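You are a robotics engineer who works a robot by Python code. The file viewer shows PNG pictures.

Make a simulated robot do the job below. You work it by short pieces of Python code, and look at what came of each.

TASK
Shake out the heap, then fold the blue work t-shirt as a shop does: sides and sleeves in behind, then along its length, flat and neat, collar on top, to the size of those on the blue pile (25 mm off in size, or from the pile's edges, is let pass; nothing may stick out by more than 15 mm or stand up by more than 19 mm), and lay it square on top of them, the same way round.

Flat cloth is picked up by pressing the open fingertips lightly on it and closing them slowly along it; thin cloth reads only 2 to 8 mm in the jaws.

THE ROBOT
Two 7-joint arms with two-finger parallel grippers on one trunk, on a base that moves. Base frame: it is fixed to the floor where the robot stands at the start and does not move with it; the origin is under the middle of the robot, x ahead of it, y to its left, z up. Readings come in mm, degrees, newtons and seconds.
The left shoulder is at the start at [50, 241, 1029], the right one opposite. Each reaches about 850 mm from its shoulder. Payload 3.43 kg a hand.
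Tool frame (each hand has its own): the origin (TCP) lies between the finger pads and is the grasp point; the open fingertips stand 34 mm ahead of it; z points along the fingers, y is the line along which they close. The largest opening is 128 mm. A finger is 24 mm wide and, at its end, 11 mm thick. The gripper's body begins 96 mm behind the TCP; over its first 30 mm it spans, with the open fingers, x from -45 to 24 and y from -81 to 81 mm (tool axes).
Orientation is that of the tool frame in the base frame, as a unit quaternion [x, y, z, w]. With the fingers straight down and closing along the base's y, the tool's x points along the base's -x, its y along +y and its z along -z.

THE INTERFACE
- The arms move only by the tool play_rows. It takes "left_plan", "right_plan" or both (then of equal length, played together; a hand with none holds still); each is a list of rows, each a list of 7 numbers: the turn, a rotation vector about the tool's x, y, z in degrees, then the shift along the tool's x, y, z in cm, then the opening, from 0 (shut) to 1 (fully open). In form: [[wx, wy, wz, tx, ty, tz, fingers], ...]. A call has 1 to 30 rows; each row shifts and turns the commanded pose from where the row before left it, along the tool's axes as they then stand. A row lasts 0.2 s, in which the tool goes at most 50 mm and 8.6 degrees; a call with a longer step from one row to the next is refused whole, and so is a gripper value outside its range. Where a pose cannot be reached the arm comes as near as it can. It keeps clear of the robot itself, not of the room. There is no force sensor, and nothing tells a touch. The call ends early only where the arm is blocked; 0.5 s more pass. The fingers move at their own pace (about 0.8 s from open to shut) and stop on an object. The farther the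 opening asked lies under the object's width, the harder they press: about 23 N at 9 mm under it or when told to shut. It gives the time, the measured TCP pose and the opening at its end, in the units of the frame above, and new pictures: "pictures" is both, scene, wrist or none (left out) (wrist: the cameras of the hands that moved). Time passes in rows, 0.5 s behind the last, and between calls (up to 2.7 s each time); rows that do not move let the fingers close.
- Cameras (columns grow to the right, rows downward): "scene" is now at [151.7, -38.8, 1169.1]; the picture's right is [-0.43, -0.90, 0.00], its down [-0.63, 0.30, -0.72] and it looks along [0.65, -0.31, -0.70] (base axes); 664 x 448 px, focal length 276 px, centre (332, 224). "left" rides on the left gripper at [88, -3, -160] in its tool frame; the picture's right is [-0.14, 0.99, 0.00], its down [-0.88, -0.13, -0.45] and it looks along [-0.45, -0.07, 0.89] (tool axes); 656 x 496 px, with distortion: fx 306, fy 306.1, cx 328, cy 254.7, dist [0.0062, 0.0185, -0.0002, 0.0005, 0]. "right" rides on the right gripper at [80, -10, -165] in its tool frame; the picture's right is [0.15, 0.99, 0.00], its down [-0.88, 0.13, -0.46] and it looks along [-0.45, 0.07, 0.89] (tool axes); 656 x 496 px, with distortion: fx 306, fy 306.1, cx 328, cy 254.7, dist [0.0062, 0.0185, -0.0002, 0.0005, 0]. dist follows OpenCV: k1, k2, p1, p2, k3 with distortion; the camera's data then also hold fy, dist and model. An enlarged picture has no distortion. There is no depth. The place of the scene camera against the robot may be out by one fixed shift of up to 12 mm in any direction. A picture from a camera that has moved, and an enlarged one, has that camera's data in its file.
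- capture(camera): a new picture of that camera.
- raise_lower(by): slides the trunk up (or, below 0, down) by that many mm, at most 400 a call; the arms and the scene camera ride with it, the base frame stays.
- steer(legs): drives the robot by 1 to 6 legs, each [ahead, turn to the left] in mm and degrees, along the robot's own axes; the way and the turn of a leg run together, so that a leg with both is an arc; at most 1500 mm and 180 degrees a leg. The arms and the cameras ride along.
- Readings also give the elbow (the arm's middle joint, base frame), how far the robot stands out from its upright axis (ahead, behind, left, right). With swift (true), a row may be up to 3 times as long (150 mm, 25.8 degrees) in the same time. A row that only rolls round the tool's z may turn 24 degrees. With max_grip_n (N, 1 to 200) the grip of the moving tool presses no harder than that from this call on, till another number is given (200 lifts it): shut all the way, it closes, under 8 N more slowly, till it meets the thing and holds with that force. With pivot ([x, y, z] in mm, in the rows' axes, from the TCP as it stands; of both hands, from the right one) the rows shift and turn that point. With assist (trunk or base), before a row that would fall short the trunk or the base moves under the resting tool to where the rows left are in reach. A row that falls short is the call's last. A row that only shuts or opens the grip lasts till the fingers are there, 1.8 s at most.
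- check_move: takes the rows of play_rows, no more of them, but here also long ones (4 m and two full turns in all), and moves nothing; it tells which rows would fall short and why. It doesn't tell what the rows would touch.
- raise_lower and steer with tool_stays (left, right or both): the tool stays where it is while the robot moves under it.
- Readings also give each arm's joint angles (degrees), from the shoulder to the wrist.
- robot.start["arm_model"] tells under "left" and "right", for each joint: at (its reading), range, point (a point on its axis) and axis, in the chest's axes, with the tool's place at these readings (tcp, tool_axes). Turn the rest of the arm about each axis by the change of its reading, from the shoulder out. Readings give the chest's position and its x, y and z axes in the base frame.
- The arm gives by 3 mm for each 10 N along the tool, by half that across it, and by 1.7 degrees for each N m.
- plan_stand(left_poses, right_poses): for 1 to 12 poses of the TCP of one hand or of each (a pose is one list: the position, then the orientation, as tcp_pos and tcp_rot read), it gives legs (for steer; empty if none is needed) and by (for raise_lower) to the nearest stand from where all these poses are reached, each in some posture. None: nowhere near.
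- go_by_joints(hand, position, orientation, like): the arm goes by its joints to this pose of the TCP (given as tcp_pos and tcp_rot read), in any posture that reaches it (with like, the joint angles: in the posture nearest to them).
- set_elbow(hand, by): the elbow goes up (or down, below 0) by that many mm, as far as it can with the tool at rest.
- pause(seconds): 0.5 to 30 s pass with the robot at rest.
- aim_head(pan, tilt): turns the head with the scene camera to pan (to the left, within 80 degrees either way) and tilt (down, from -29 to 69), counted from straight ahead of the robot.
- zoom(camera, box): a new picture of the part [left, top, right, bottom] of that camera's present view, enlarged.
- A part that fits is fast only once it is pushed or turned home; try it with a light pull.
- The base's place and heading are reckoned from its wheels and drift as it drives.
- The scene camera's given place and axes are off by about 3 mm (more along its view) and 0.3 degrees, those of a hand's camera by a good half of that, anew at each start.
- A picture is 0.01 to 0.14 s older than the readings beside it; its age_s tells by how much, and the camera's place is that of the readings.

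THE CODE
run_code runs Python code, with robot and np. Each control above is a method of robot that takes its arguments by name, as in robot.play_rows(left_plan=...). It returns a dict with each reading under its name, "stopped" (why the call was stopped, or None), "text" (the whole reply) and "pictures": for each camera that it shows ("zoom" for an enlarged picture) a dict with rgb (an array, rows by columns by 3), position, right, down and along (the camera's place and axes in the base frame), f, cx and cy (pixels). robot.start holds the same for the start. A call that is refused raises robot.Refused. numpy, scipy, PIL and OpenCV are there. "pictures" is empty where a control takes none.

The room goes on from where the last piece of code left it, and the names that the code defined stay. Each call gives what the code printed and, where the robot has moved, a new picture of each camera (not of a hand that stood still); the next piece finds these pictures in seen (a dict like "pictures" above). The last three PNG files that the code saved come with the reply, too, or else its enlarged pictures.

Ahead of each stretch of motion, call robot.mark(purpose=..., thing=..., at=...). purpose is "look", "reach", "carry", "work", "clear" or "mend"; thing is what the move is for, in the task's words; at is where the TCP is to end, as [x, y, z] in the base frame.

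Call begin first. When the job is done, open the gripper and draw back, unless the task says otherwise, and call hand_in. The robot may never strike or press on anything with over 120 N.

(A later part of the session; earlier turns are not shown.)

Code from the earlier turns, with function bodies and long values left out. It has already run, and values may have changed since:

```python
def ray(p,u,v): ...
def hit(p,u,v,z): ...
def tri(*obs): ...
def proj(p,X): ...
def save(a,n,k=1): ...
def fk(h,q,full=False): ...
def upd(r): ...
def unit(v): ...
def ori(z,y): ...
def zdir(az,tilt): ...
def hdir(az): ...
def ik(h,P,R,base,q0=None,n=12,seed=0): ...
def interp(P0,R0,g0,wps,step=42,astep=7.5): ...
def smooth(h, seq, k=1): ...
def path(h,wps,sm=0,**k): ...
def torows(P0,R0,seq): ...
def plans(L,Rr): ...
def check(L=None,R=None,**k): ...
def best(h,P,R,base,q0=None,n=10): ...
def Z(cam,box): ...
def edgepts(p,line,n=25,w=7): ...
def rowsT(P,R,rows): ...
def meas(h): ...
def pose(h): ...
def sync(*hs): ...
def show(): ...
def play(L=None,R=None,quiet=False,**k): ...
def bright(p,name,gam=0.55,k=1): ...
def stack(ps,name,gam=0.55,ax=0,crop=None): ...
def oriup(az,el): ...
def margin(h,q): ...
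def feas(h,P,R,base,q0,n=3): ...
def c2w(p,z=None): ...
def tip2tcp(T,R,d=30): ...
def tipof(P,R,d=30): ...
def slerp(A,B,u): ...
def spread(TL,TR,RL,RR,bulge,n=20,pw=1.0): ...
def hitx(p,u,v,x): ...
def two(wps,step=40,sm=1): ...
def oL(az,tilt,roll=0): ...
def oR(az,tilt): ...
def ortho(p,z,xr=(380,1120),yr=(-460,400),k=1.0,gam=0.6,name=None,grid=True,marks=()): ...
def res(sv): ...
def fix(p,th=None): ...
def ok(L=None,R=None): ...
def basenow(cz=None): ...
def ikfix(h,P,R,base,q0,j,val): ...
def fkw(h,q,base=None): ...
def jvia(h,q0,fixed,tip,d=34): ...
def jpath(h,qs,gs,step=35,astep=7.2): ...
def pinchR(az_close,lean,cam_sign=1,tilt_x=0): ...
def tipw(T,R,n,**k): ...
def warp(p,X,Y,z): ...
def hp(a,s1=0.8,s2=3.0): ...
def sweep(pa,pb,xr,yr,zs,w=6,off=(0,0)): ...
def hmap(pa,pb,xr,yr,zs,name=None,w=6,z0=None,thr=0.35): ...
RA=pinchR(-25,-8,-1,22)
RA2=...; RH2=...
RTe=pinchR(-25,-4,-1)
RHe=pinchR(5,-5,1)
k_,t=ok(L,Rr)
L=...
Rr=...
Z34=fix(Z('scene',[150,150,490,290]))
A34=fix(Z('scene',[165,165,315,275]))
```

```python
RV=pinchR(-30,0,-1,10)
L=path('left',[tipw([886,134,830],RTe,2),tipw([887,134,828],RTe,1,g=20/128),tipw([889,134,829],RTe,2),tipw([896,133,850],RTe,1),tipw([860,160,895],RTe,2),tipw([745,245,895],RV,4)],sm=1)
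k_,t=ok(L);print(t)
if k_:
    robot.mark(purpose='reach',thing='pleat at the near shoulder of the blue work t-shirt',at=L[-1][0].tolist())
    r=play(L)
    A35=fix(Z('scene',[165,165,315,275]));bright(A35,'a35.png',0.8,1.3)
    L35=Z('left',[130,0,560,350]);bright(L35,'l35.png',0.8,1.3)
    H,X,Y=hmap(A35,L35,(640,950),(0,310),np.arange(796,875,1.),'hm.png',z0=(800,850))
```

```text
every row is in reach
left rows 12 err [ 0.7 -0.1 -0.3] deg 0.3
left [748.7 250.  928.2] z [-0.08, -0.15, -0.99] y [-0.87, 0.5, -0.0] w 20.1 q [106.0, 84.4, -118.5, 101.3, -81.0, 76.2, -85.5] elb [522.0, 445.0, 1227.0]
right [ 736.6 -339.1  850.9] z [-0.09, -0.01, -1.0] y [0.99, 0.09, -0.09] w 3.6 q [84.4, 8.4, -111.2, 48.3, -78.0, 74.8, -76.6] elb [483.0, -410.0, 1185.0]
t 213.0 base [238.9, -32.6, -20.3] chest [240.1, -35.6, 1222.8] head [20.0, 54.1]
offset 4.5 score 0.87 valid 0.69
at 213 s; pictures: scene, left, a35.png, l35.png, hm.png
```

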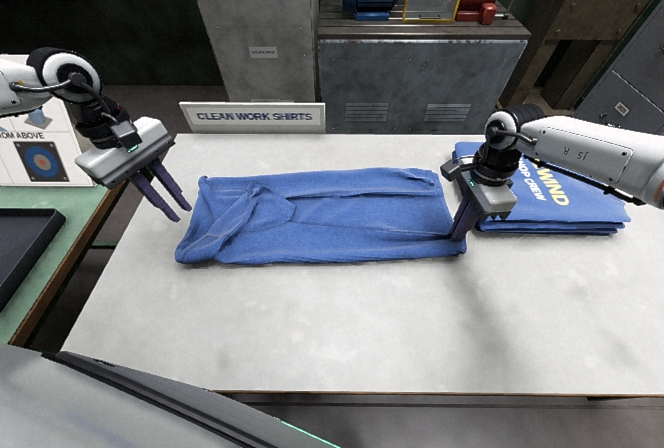

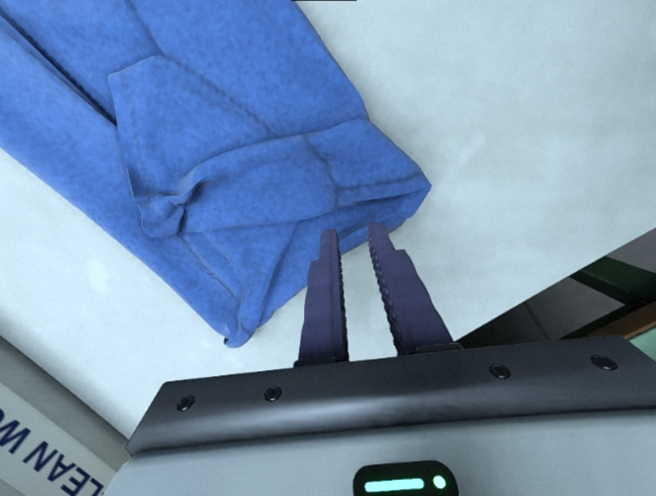

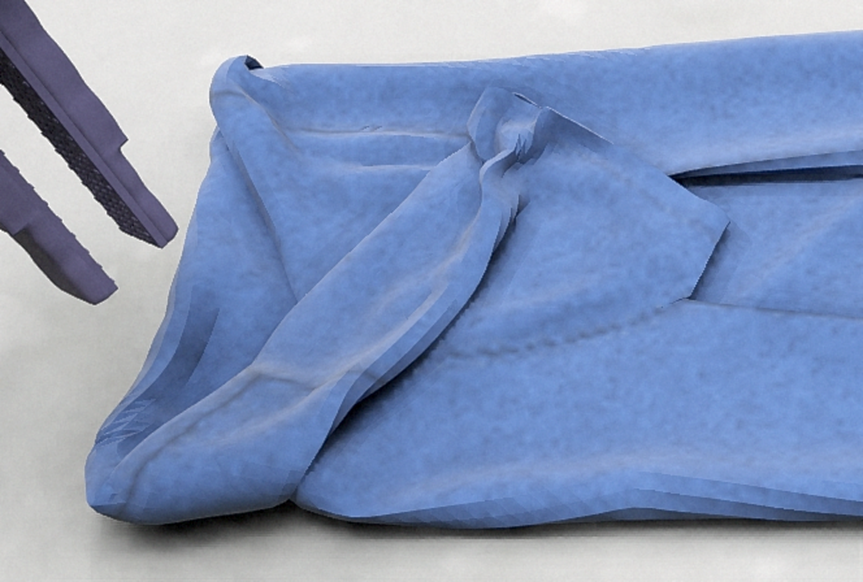

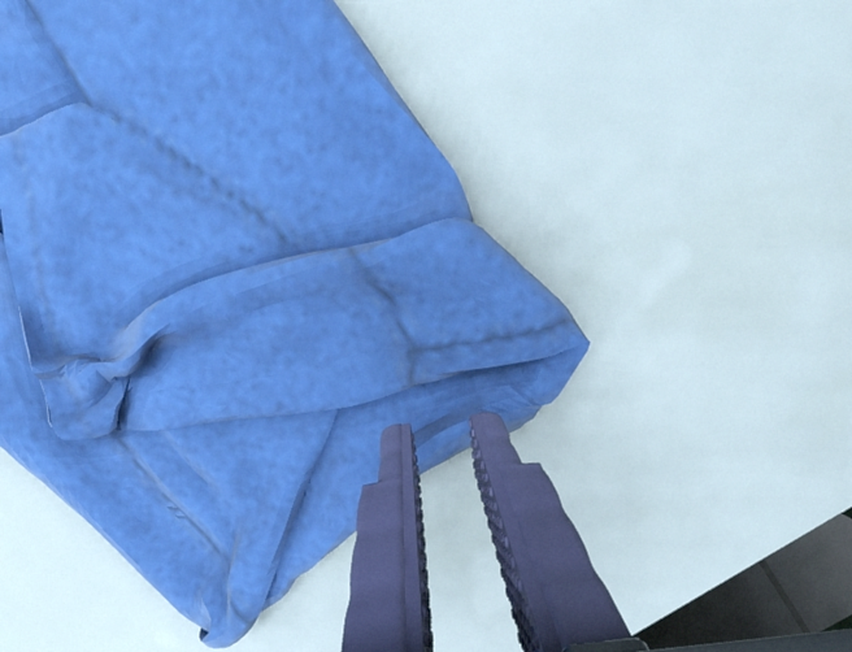

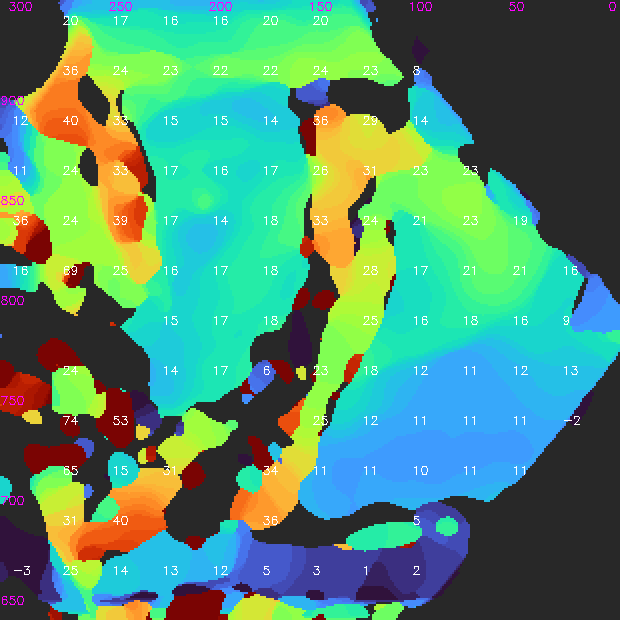

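```python
show()
import inspect
a=robot.capture(camera='scene')['pictures']['scene']
b=robot.capture(camera='left')['pictures']['left']
c=robot.capture(camera='right')['pictures']['right']
from PIL import Image
Image.fromarray(a['rgb']).resize((1328,896),Image.LANCZOS).save('s.png')
Image.fromarray(b['rgb']).resize((1312,992),Image.LANCZOS).save('l.png')
Image.fromarray(c['rgb']).resize((1312,992),Image.LANCZOS).save('r.png')
```

```text
left [748.7 250.  928.2] z [-0.08, -0.15, -0.99] y [-0.87, 0.5, -0.0] w 20.1 q [106.0, 84.4, -118.5, 101.3, -81.0, 76.2, -85.5] elb [522.0, 445.0, 1227.0]
right [ 736.6 -339.1  850.9] z [-0.09, -0.01, -1.0] y [0.99, 0.09, -0.09] w 3.6 q [84.4, 8.4, -111.2, 48.3, -78.0, 74.8, -76.6] elb [483.0, -410.0, 1185.0]
t 213.0 base [238.9, -32.6, -20.3] chest [240.1, -35.6, 1222.8] head [20.0, 54.1]
at 213 s; pictures: s.png, l.png, r.png
```

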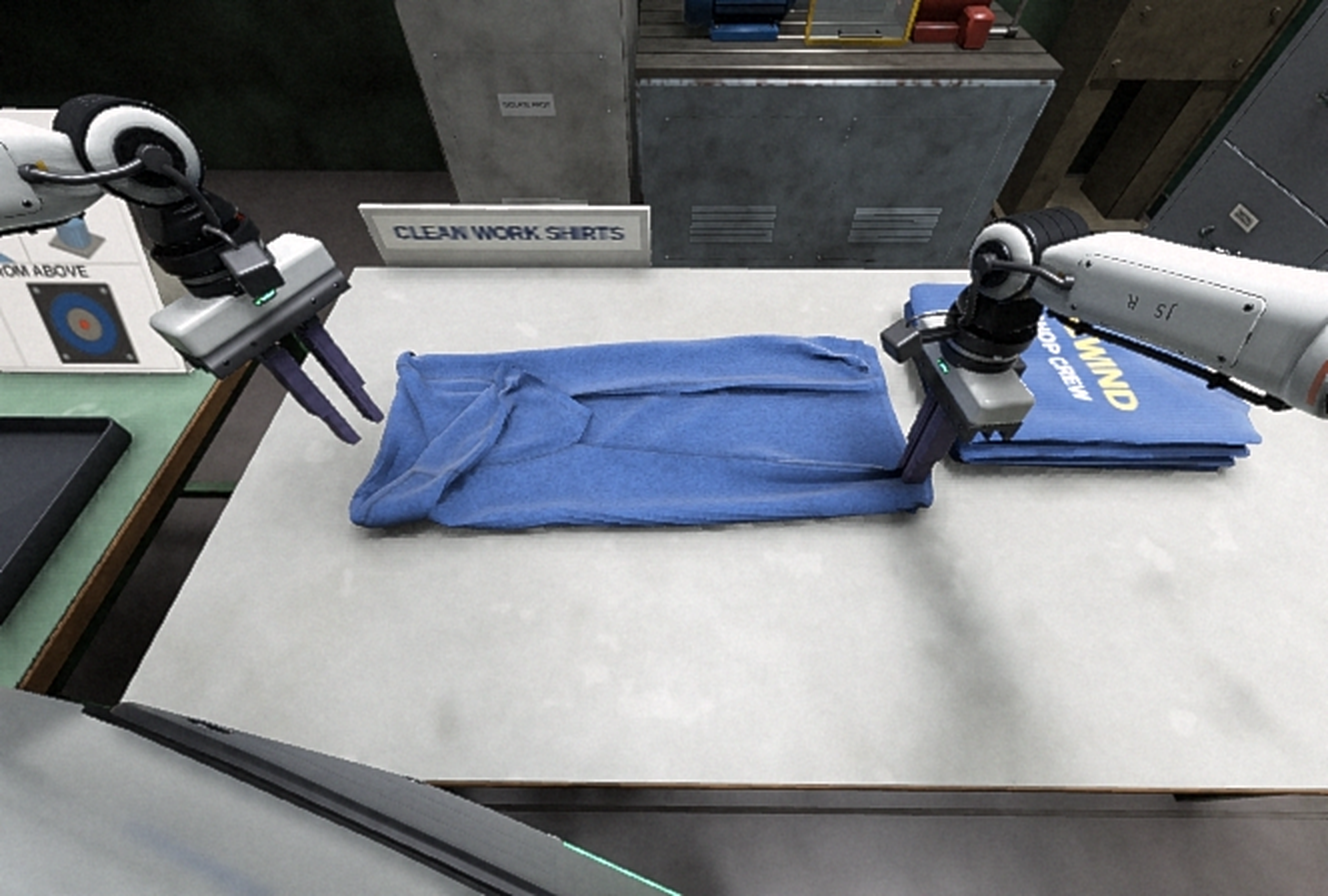

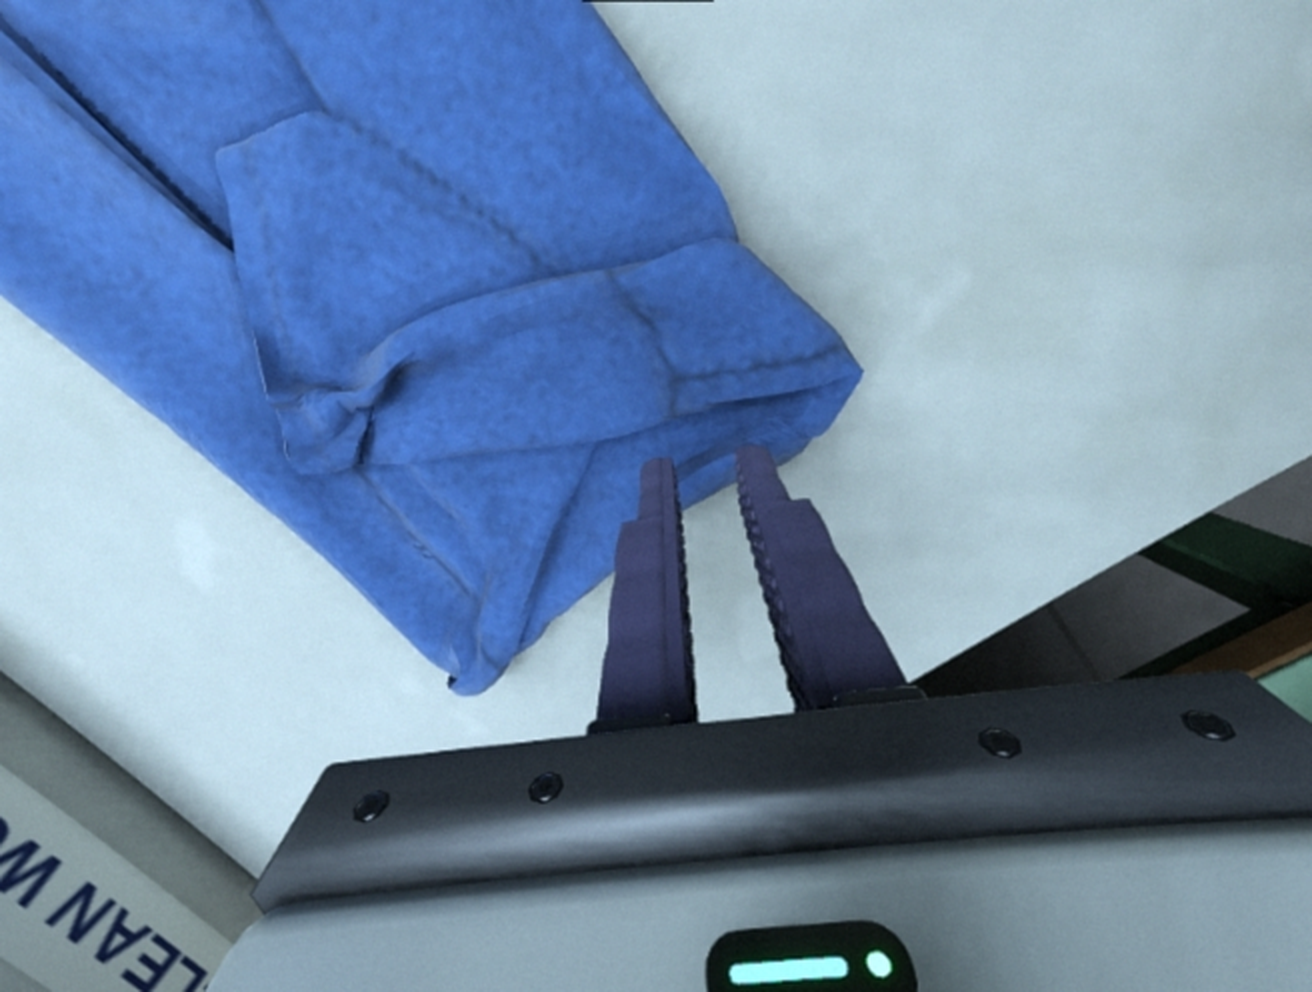

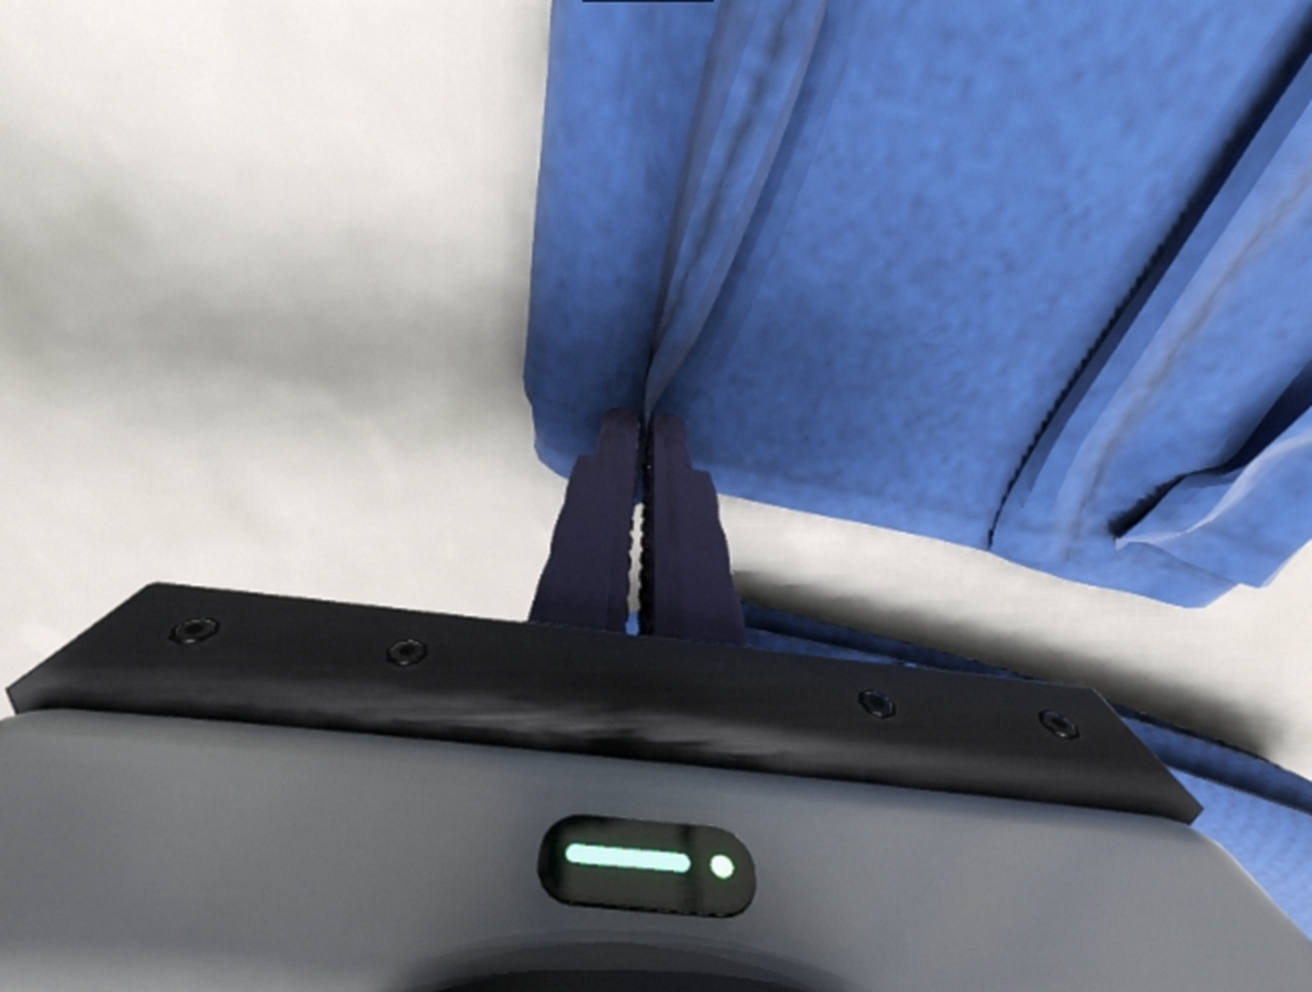

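```python
zs_=Z('scene',[160,150,320,280]);zl=Z('left',[80,30,480,360])
bright(zs_,'a.png',0.7,1.6);bright(zl,'b.png',0.7,1.6)
H,X,Y=hmap(fix(zs_),zl,(640,960),(20,320),list(np.arange(798,856,1.5)),'h.png',z0=(800,850))
```

```text
offset 4.5 score 0.86 valid 0.74
at 213 s; pictures: a.png, b.png, h.png
```

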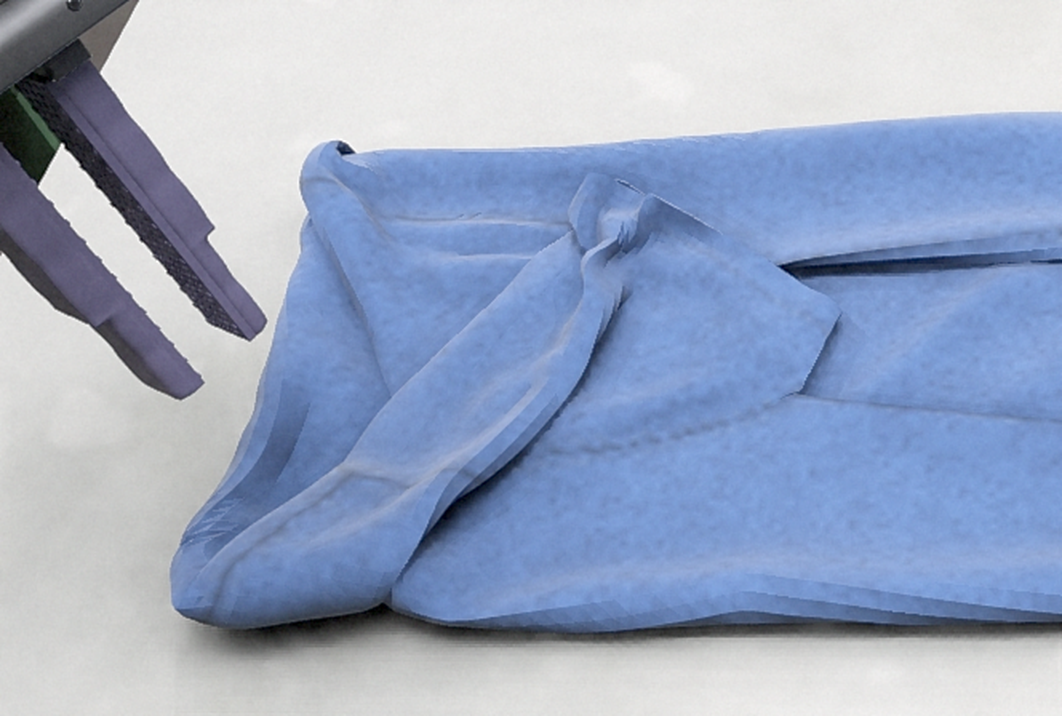

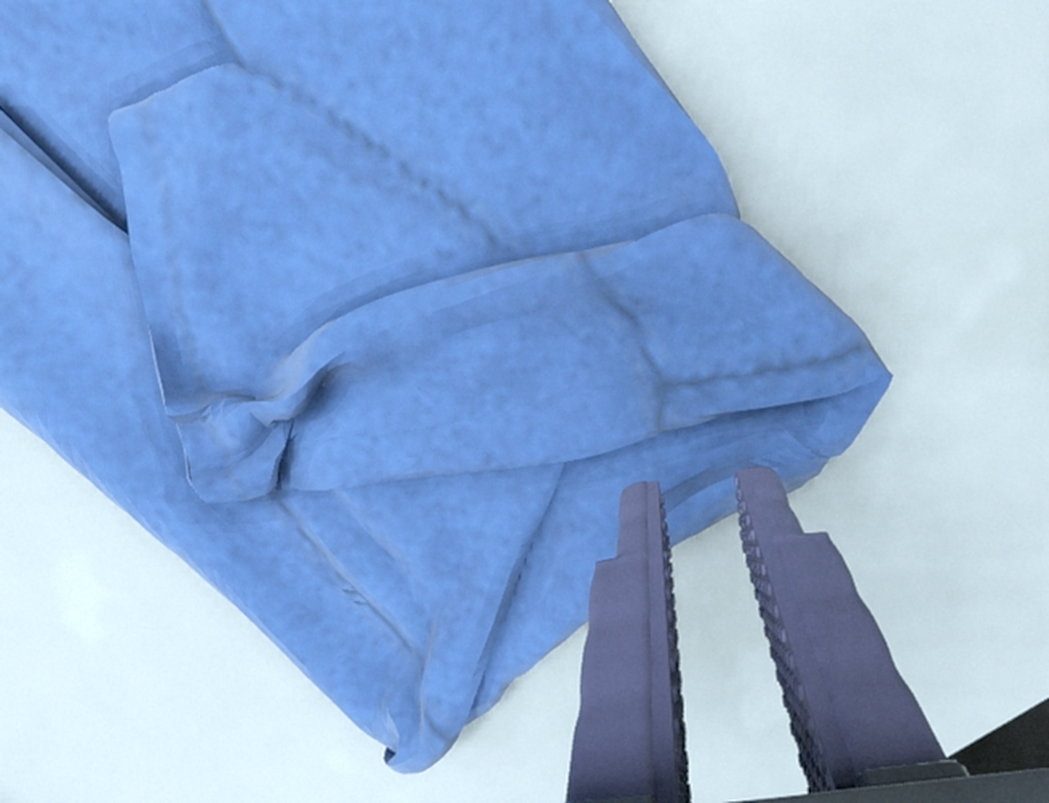

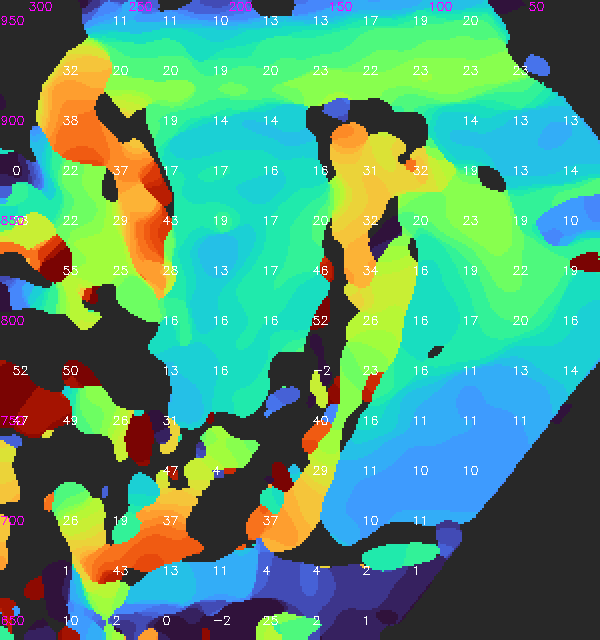

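```python
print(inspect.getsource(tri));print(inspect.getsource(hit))
pa=fix(zs_);pb=zl;k=1.6
prs={'shoulder pt':((345,462),(660,392)),'sleeve tip':((590,176),(205,499)),'cuff low':((841,315),(108,115)),'armpit':((802,394),(228,62)),'pleat at fold':((392,598),(738,216)),'pleat armhole':((474,472),(580,252)),'tip crease':((578,240),(282,490)),'cuff kink':((650,196),(168,416))}
for n,(u,v) in prs.items():
    print(n,tri(pa,u[0]/k,u[1]/k,pb,v[0]/k,v[1]/k))
for n,v in {'edge sp':(665,428),'edge mid':(770,402),'corner':(890,378),'edge sl':(560,462),'edge sl2':(400,486)}.items():
    print(n,[hit(pb,v[0]/k,v[1]/k,z).round() for z in (820,835)])
o=ortho(pb,828,(640,960),(0,320),3,name='a.png')
```

```text
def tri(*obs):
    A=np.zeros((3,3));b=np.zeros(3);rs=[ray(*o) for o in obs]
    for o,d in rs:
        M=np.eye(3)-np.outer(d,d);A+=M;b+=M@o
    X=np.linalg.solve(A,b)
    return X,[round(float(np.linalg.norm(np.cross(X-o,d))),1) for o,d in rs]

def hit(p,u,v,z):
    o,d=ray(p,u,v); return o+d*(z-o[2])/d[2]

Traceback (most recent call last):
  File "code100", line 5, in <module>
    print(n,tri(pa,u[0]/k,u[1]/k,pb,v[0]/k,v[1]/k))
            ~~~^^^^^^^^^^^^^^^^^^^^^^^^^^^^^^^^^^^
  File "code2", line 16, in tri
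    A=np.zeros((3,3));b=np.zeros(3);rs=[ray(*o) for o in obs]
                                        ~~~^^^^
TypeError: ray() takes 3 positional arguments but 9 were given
at 213 s; pictures: none, as the robot has not moved
```

```python
for n,(u,v) in prs.items():
    X_,e=tri((pa,u[0]/k,u[1]/k),(pb,v[0]/k,v[1]/k));print(n,X_.round(),e)
for n,v in {'edge sp':(665,428),'edge mid':(770,402),'corner':(890,378),'edge sl':(560,462),'edge sl2':(400,486)}.items():
    print(n,[hit(pb,v[0]/k,v[1]/k,z).round() for z in (820,835)])
o=ortho(pb,828,(640,960),(0,320),3,name='a.png')
def aL(az,lean,cs,tx=0): return pinchR(az,lean,cs,tx)
for az in (-115,-100,-90):
  for lean in (35,45):
    for cs in (1,-1):
        R_=pinchR(az,lean,cs,0)
        L=path('left',[tipw([735,262,850],R_,14,g=0.35),tipw([728,235,832],R_,3),tipw([720,262,825],R_,3)])
        o_,t=ok(L);print(az,lean,cs,o_,'' if o_ else t[:150])
```

```text
shoulder pt [737. 217. 833.] [2.8, 2.8]
sleeve tip [891. 144. 842.] [2.3, 2.3]
cuff low [830.  26. 816.] [3.4, 3.4]
armpit [787.  40. 814.] [2.8, 2.8]
pleat at fold [680. 188. 823.] [3.0, 3.0]
pleat armhole [730. 163. 836.] [2.1, 2.1]
tip crease [883. 155. 808.] [3.8, 3.8]
cuff kink [880. 115. 840.] [2.3, 2.3]
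edge sp [array([747., 228., 820.]), array([745., 226., 835.])]
edge mid [array([710., 244., 820.]), array([710., 242., 835.])]
corner [array([670., 264., 820.]), array([673., 260., 835.])]
edge sl [array([786., 213., 820.]), array([783., 212., 835.])]
edge sl2 [array([842., 182., 820.]), array([836., 183., 835.])]
-115 35 1 True 
-115 35 -1 False left hand would fall short: row 12, 13, 14, 20 (row 12: joint 7 at its end (1 is at the shoulder); short by 3.0 mm and 6.0 degrees; another posture of
-115 45 1 True 
-115 45 -1 False left hand would fall short: row 11, 12, 13, 14, 20 (row 11: joint 7 at its end (1 is at the shoulder); short by 3.0 mm and 5.0 degrees; another postur
-100 35 1 True 
-100 35 -1 False left hand would fall short: row 12, 13, 14 (row 12: joint 3, 7 at its end (1 is at the shoulder); short by 3.0 mm and 3.0 degrees; another posture of 
-100 45 1 True 
-100 45 -1 False left hand would fall short: row 11, 12, 13, 14 (row 11: joint 7 at its end (1 is at the shoulder); short by 4.0 mm and 5.0 degrees; another posture of
-90 35 1 True 
-90 35 -1 False left hand would fall short: row 14, 20 (row 14: joint 3, 7 at its end (1 is at the shoulder); short by 4.0 mm and 4.0 degrees; another posture of the 
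-90 45 1 True 
-90 45 -1 False left hand would fall short: row 12, 13, 14, 18 (row 12: joint 3, 7 at its end (1 is at the shoulder); short by 4.0 mm and 4.0 degrees; another posture
at 213 s; pictures: scene, a.png
```

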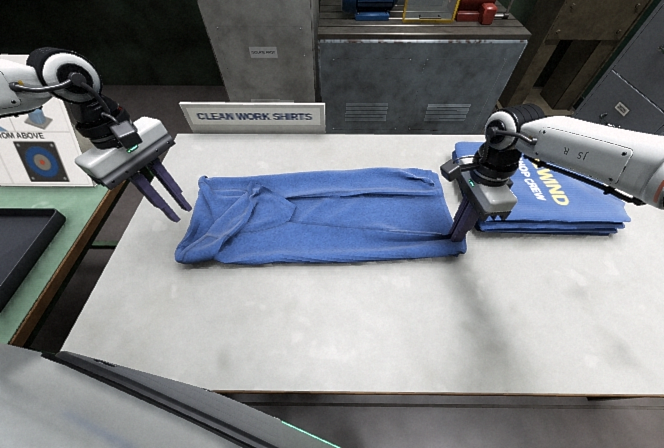

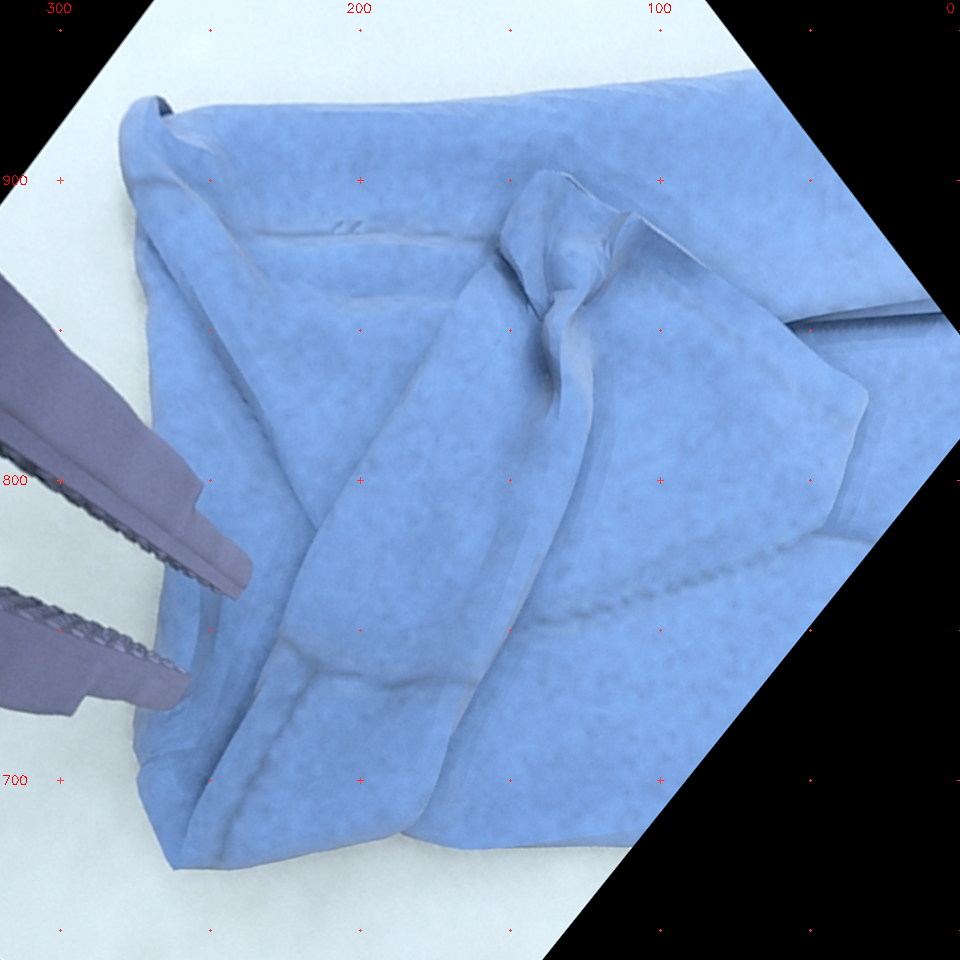

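```python
def upv(R):
    u=R.apply([0,1,0]);return u if u[2]>0 else -u
def loww(P,R,w,n,wreal=None):
    """waypoint by the inner tip edge of the lower finger"""
    wr=w if wreal is None else wreal
    return tipw(np.array(P,float)+upv(R)*wr/2,R,n,g=w/128)
RS=pinchR(-115,35,1,0);c=hdir(-115);E=np.array([735,232,0.])
A=E-9*c+[0,0,820];B=E+7*c+[0,0,820]
L=path('left',[loww(A-14*c+[0,0,45],RS,40,12),loww(A+[0,0,10],RS,40,2),loww(A,RS,40,1),loww(A,RS,40,1),loww(B,RS,0,7,4),loww(B+[0,0,1],RS,0,2,4)])
print(ok(L)[0])
robot.mark(purpose='reach',thing='near shoulder seam of the t-shirt',at=[float(v) for v in L[-1][0]])
r=play(L)
zs_=Z('scene',[160,150,320,280]);zl=Z('left',[160,60,560,360])
bright(zs_,'a.png',0.7,1.6);bright(zl,'b.png',0.7,1.6)
```

```text
True
left rows 25 err [0.7 0.6 0.3] deg 0.2
left [740.3 242.4 850.3] z [-0.24, -0.52, -0.82] y [-0.34, -0.74, 0.57] w 1.9 q [86.0, 77.3, -120.7, 77.4, -44.1, 66.2, -25.7] elb [552.0, 425.0, 1209.0]
right [ 736.4 -338.9  851. ] z [-0.09, -0.01, -1.0] y [0.99, 0.09, -0.09] w 3.6 q [84.2, 8.3, -111.2, 48.1, -78.1, 74.7, -76.7] elb [483.0, -410.0, 1186.0]
t 218.3 base [238.9, -32.6, -20.3] chest [239.9, -35.5, 1224.6] head [20.1, 54.1]
at 218 s; pictures: scene, left, a.png, b.png
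```

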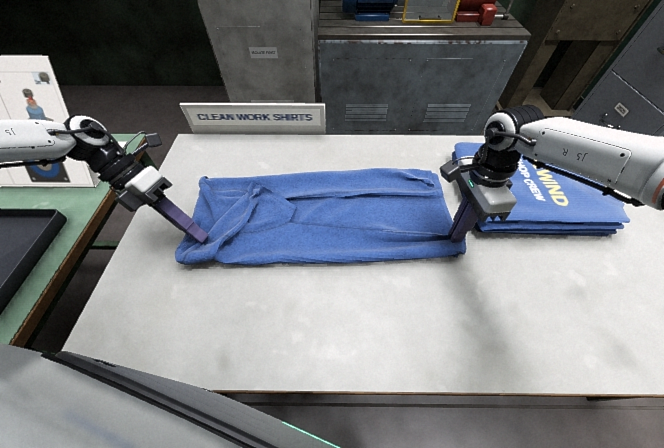

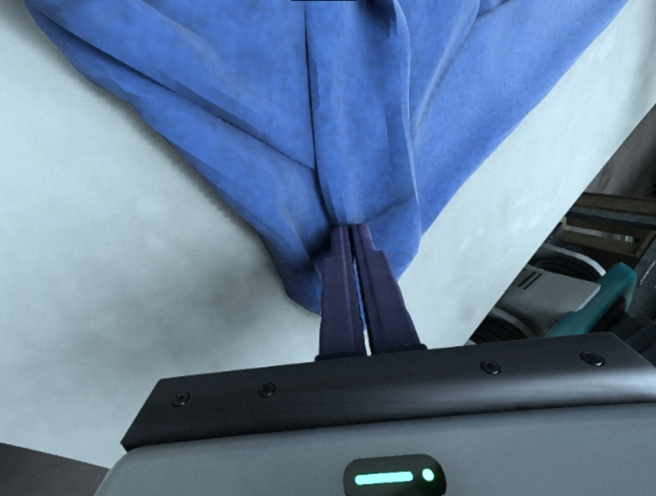

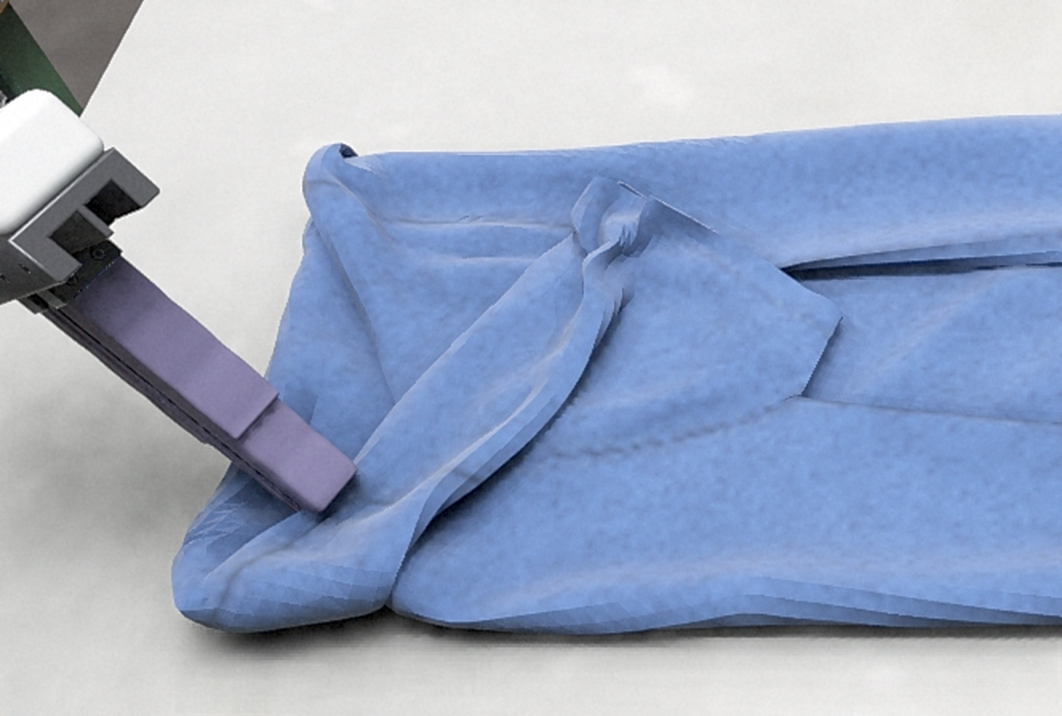

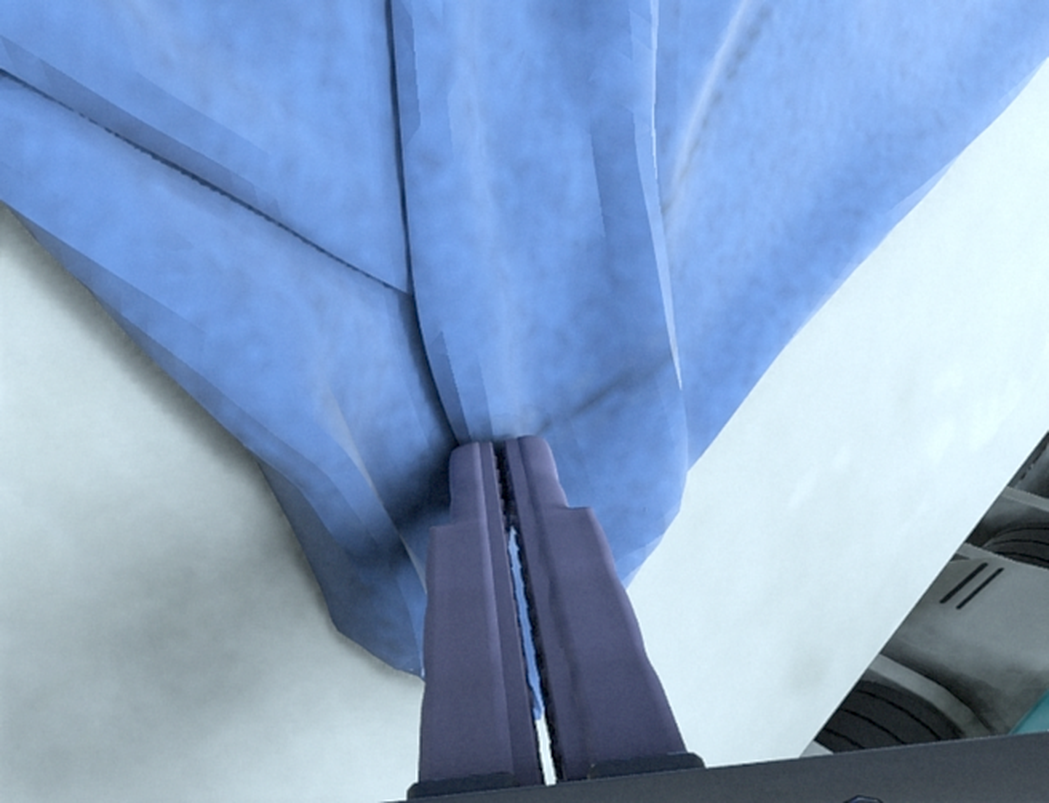

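```python
B2=B+[-6,28,2]
L=path('left',[loww(B2,RS,0,5,4)])
robot.mark(purpose='work',thing='near shoulder seam: pull the pleat out',at=[float(v) for v in L[-1][0]])
r=play(L)
zs_=Z('scene',[160,150,320,280]);zl=Z('left',[160,60,560,360])
bright(zs_,'a.png',0.7,1.6);bright(zl,'b.png',0.7,1.6)
```

```text
left rows 5 err [0.4 0.3 0.3] deg 0.3
left [734.  270.1 851.3] z [-0.24, -0.52, -0.82] y [-0.34, -0.74, 0.57] w 1.9 q [85.4, 79.7, -120.2, 75.5, -44.0, 68.7, -29.2] elb [541.0, 432.0, 1209.0]
right [ 736.4 -338.9  851. ] z [-0.09, -0.01, -1.0] y [0.99, 0.09, -0.09] w 3.6 q [84.2, 8.3, -111.2, 48.1, -78.1, 74.7, -76.7] elb [483.0, -410.0, 1186.0]
t 219.7 base [238.9, -32.6, -20.3] chest [239.9, -35.5, 1224.6] head [20.1, 54.1]
at 220 s; pictures: scene, left, a.png, b.png
```

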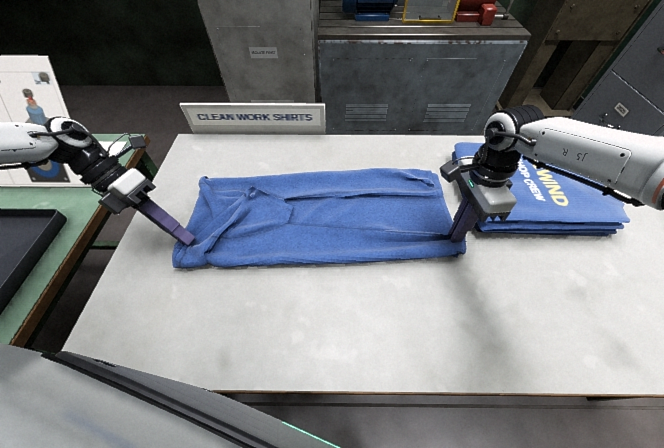

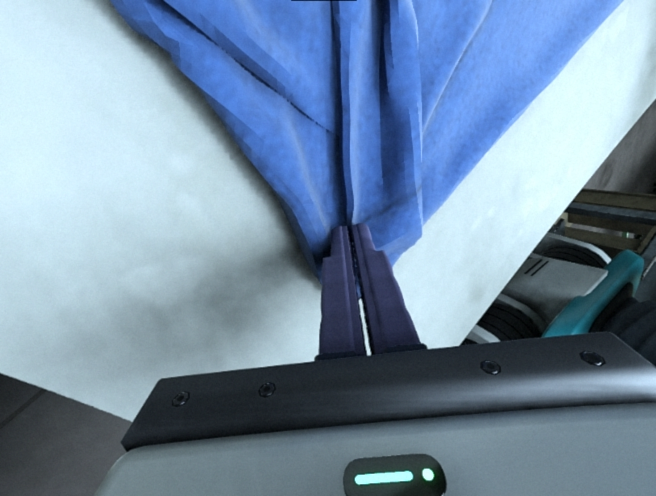

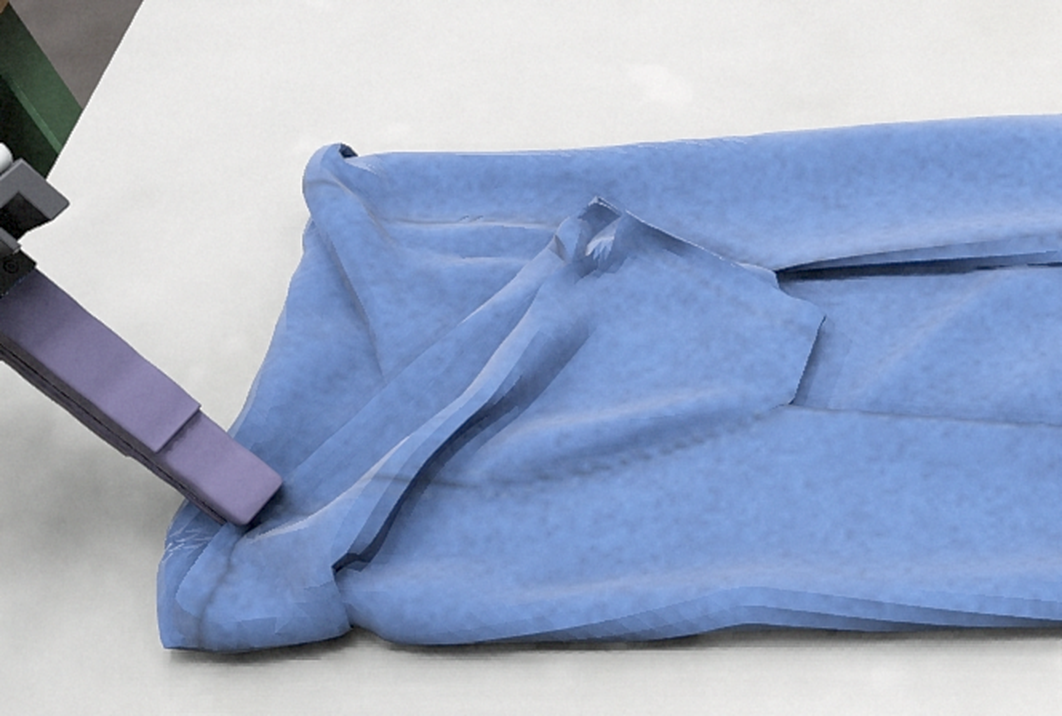

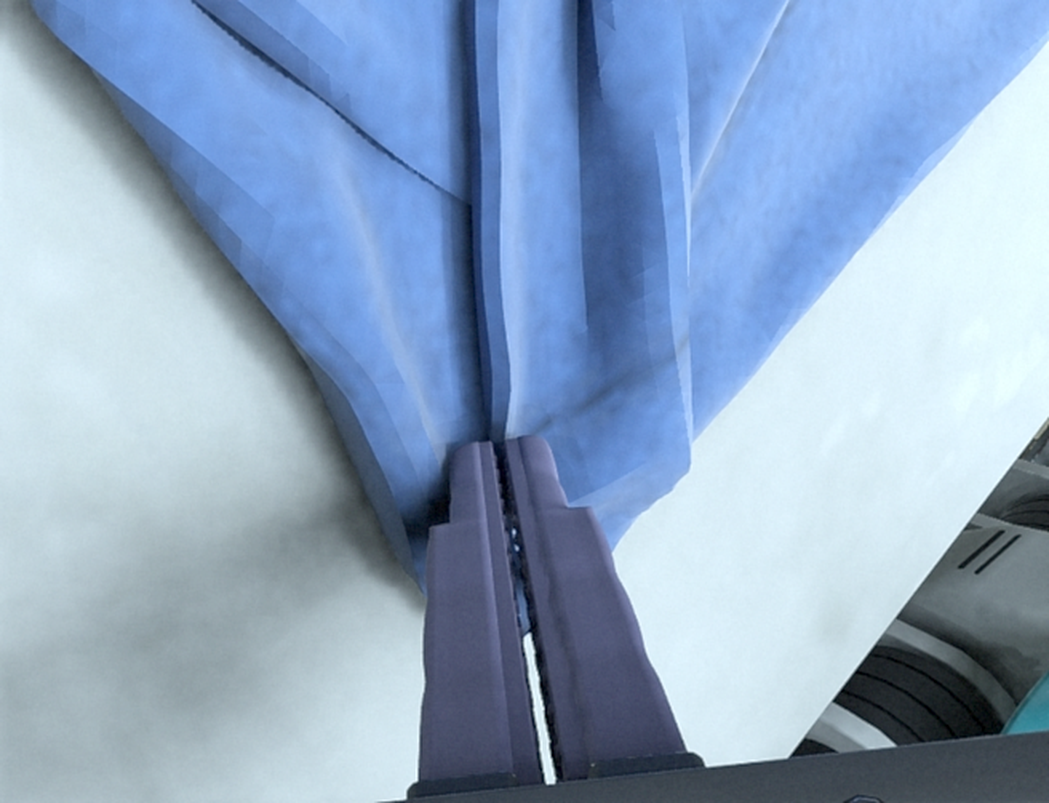

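```python
B3=B2+[0,16,8]
L=path('left',[loww(B3,RS,0,4,4)])
r=play(L)
zs_=Z('scene',[160,150,320,280]);zl=Z('left',[160,0,560,320])
bright(zs_,'a.png',0.7,1.6);bright(zl,'b.png',0.7,1.6)
```

```text
left rows 4 err [ 0.5 -0.1  0. ] deg 0.3
left [734.1 285.7 859. ] z [-0.24, -0.52, -0.82] y [-0.34, -0.74, 0.57] w 1.9 q [85.9, 81.0, -119.5, 74.0, -44.4, 71.3, -30.3] elb [536.0, 436.0, 1210.0]
right [ 736.4 -338.7  850.9] z [-0.09, -0.01, -1.0] y [0.99, 0.09, -0.09] w 3.6 q [84.2, 8.3, -111.2, 48.1, -78.0, 74.7, -76.7] elb [483.0, -410.0, 1186.0]
t 221.0 base [238.9, -32.6, -20.3] chest [239.9, -35.5, 1224.6] head [20.1, 54.1]
at 221 s; pictures: scene, left, a.png, b.png
```

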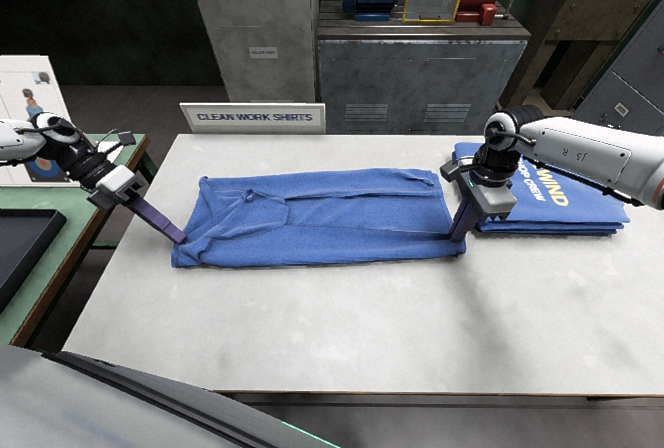

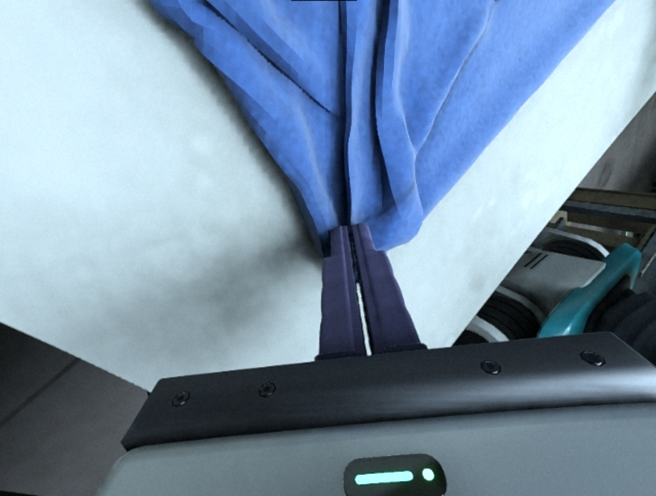

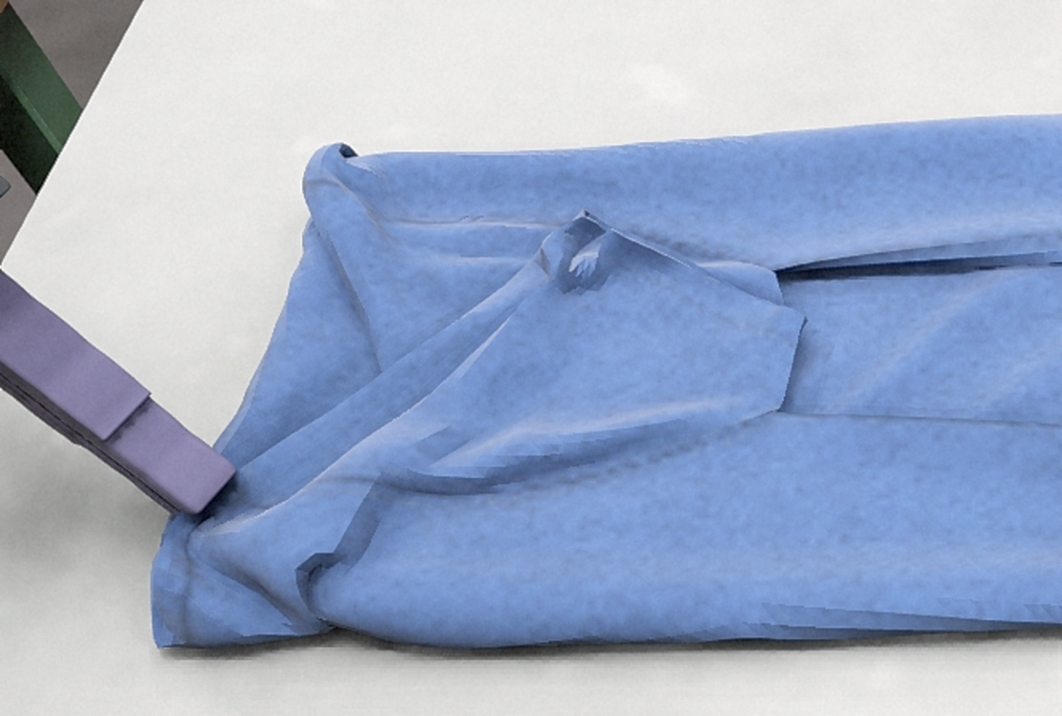

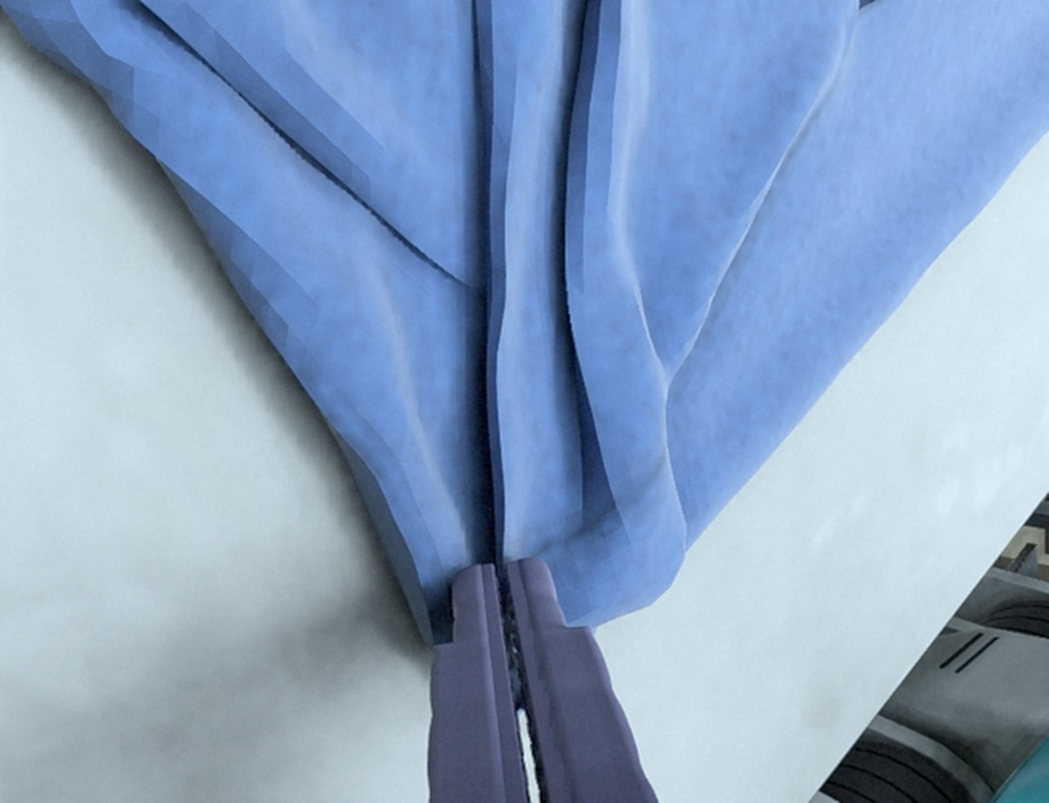

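```python
B4=B2+[0,7,-2]
RV2=pinchR(-75,5,-1,0)
L=path('left',[loww(B4,RS,0,2,4),loww(B4+[0,1,0],RS,16,3),loww(B4+[3,12,12],RS,20,2),loww(B4+[8,14,45],RS,24,2)])
for nm,Rv in {'a':pinchR(-100,15,1,0),'b':pinchR(-100,15,1,-10)}.items():
    L2=path('left',[loww(B4,RS,0,2,4),loww(B4+[0,1,0],RS,16,3),loww(B4+[3,12,12],RS,20,2),loww(B4+[8,14,45],RS,24,1),tipw([760,262,925],Rv,4,g=0.25)])
    print(nm,ok(L2))
```

```text
a (True, 'every row is in reach')
b (True, 'every row is in reach')
at 221 s; pictures: scene
```

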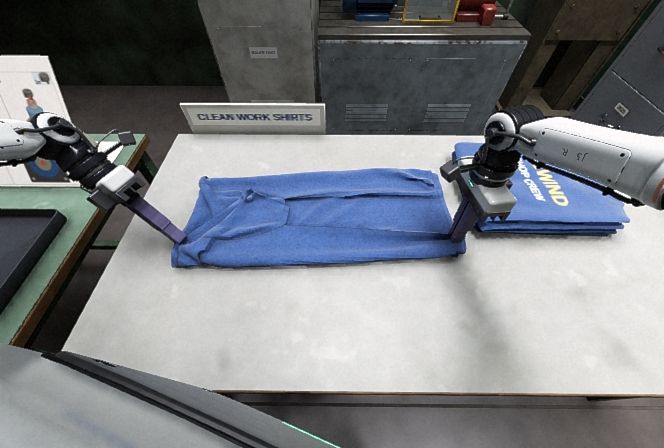

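```python
Rv=pinchR(-100,15,1,0)
L2=path('left',[loww(B4,RS,0,2,4),loww(B4+[0,1,0],RS,16,3),loww(B4+[3,12,12],RS,20,2),loww(B4+[8,14,45],RS,24,1),tipw([765,255,915],Rv,4,g=0.25)])
robot.mark(purpose='clear',thing='near shoulder seam',at=[float(v) for v in L2[-1][0]])
r=play(L2)
zs_=Z('scene',[160,150,320,280]);zl=Z('left',[150,0,620,360])
bright(zs_,'a.png',0.7,1.6);bright(zl,'b.png',0.7,1.6)
H,X,Y=hmap(fix(zs_),zl,(640,960),(20,320),list(np.arange(798,856,1.5)),'h.png',z0=(800,850))
```

```text
left rows 12 err [ 0.8 -0.4  1. ] deg 0.4
left [767.3 263.3 948.8] z [-0.04, -0.26, -0.97] y [-0.17, -0.95, 0.26] w 32.3 q [99.2, 87.4, -108.2, 96.6, -76.2, 76.0, 16.7] elb [508.0, 452.0, 1224.0]
right [ 736.4 -338.7  851. ] z [-0.09, -0.01, -1.0] y [0.99, 0.09, -0.09] w 3.6 q [84.2, 8.2, -111.2, 48.1, -78.0, 74.7, -76.7] elb [483.0, -409.0, 1186.0]
t 224.1 base [238.9, -32.6, -20.3] chest [239.8, -35.4, 1224.6] head [20.1, 54.1]
offset 3.0 score 0.73 valid 0.56
at 224 s; pictures: scene, left, a.png, b.png, h.png
```

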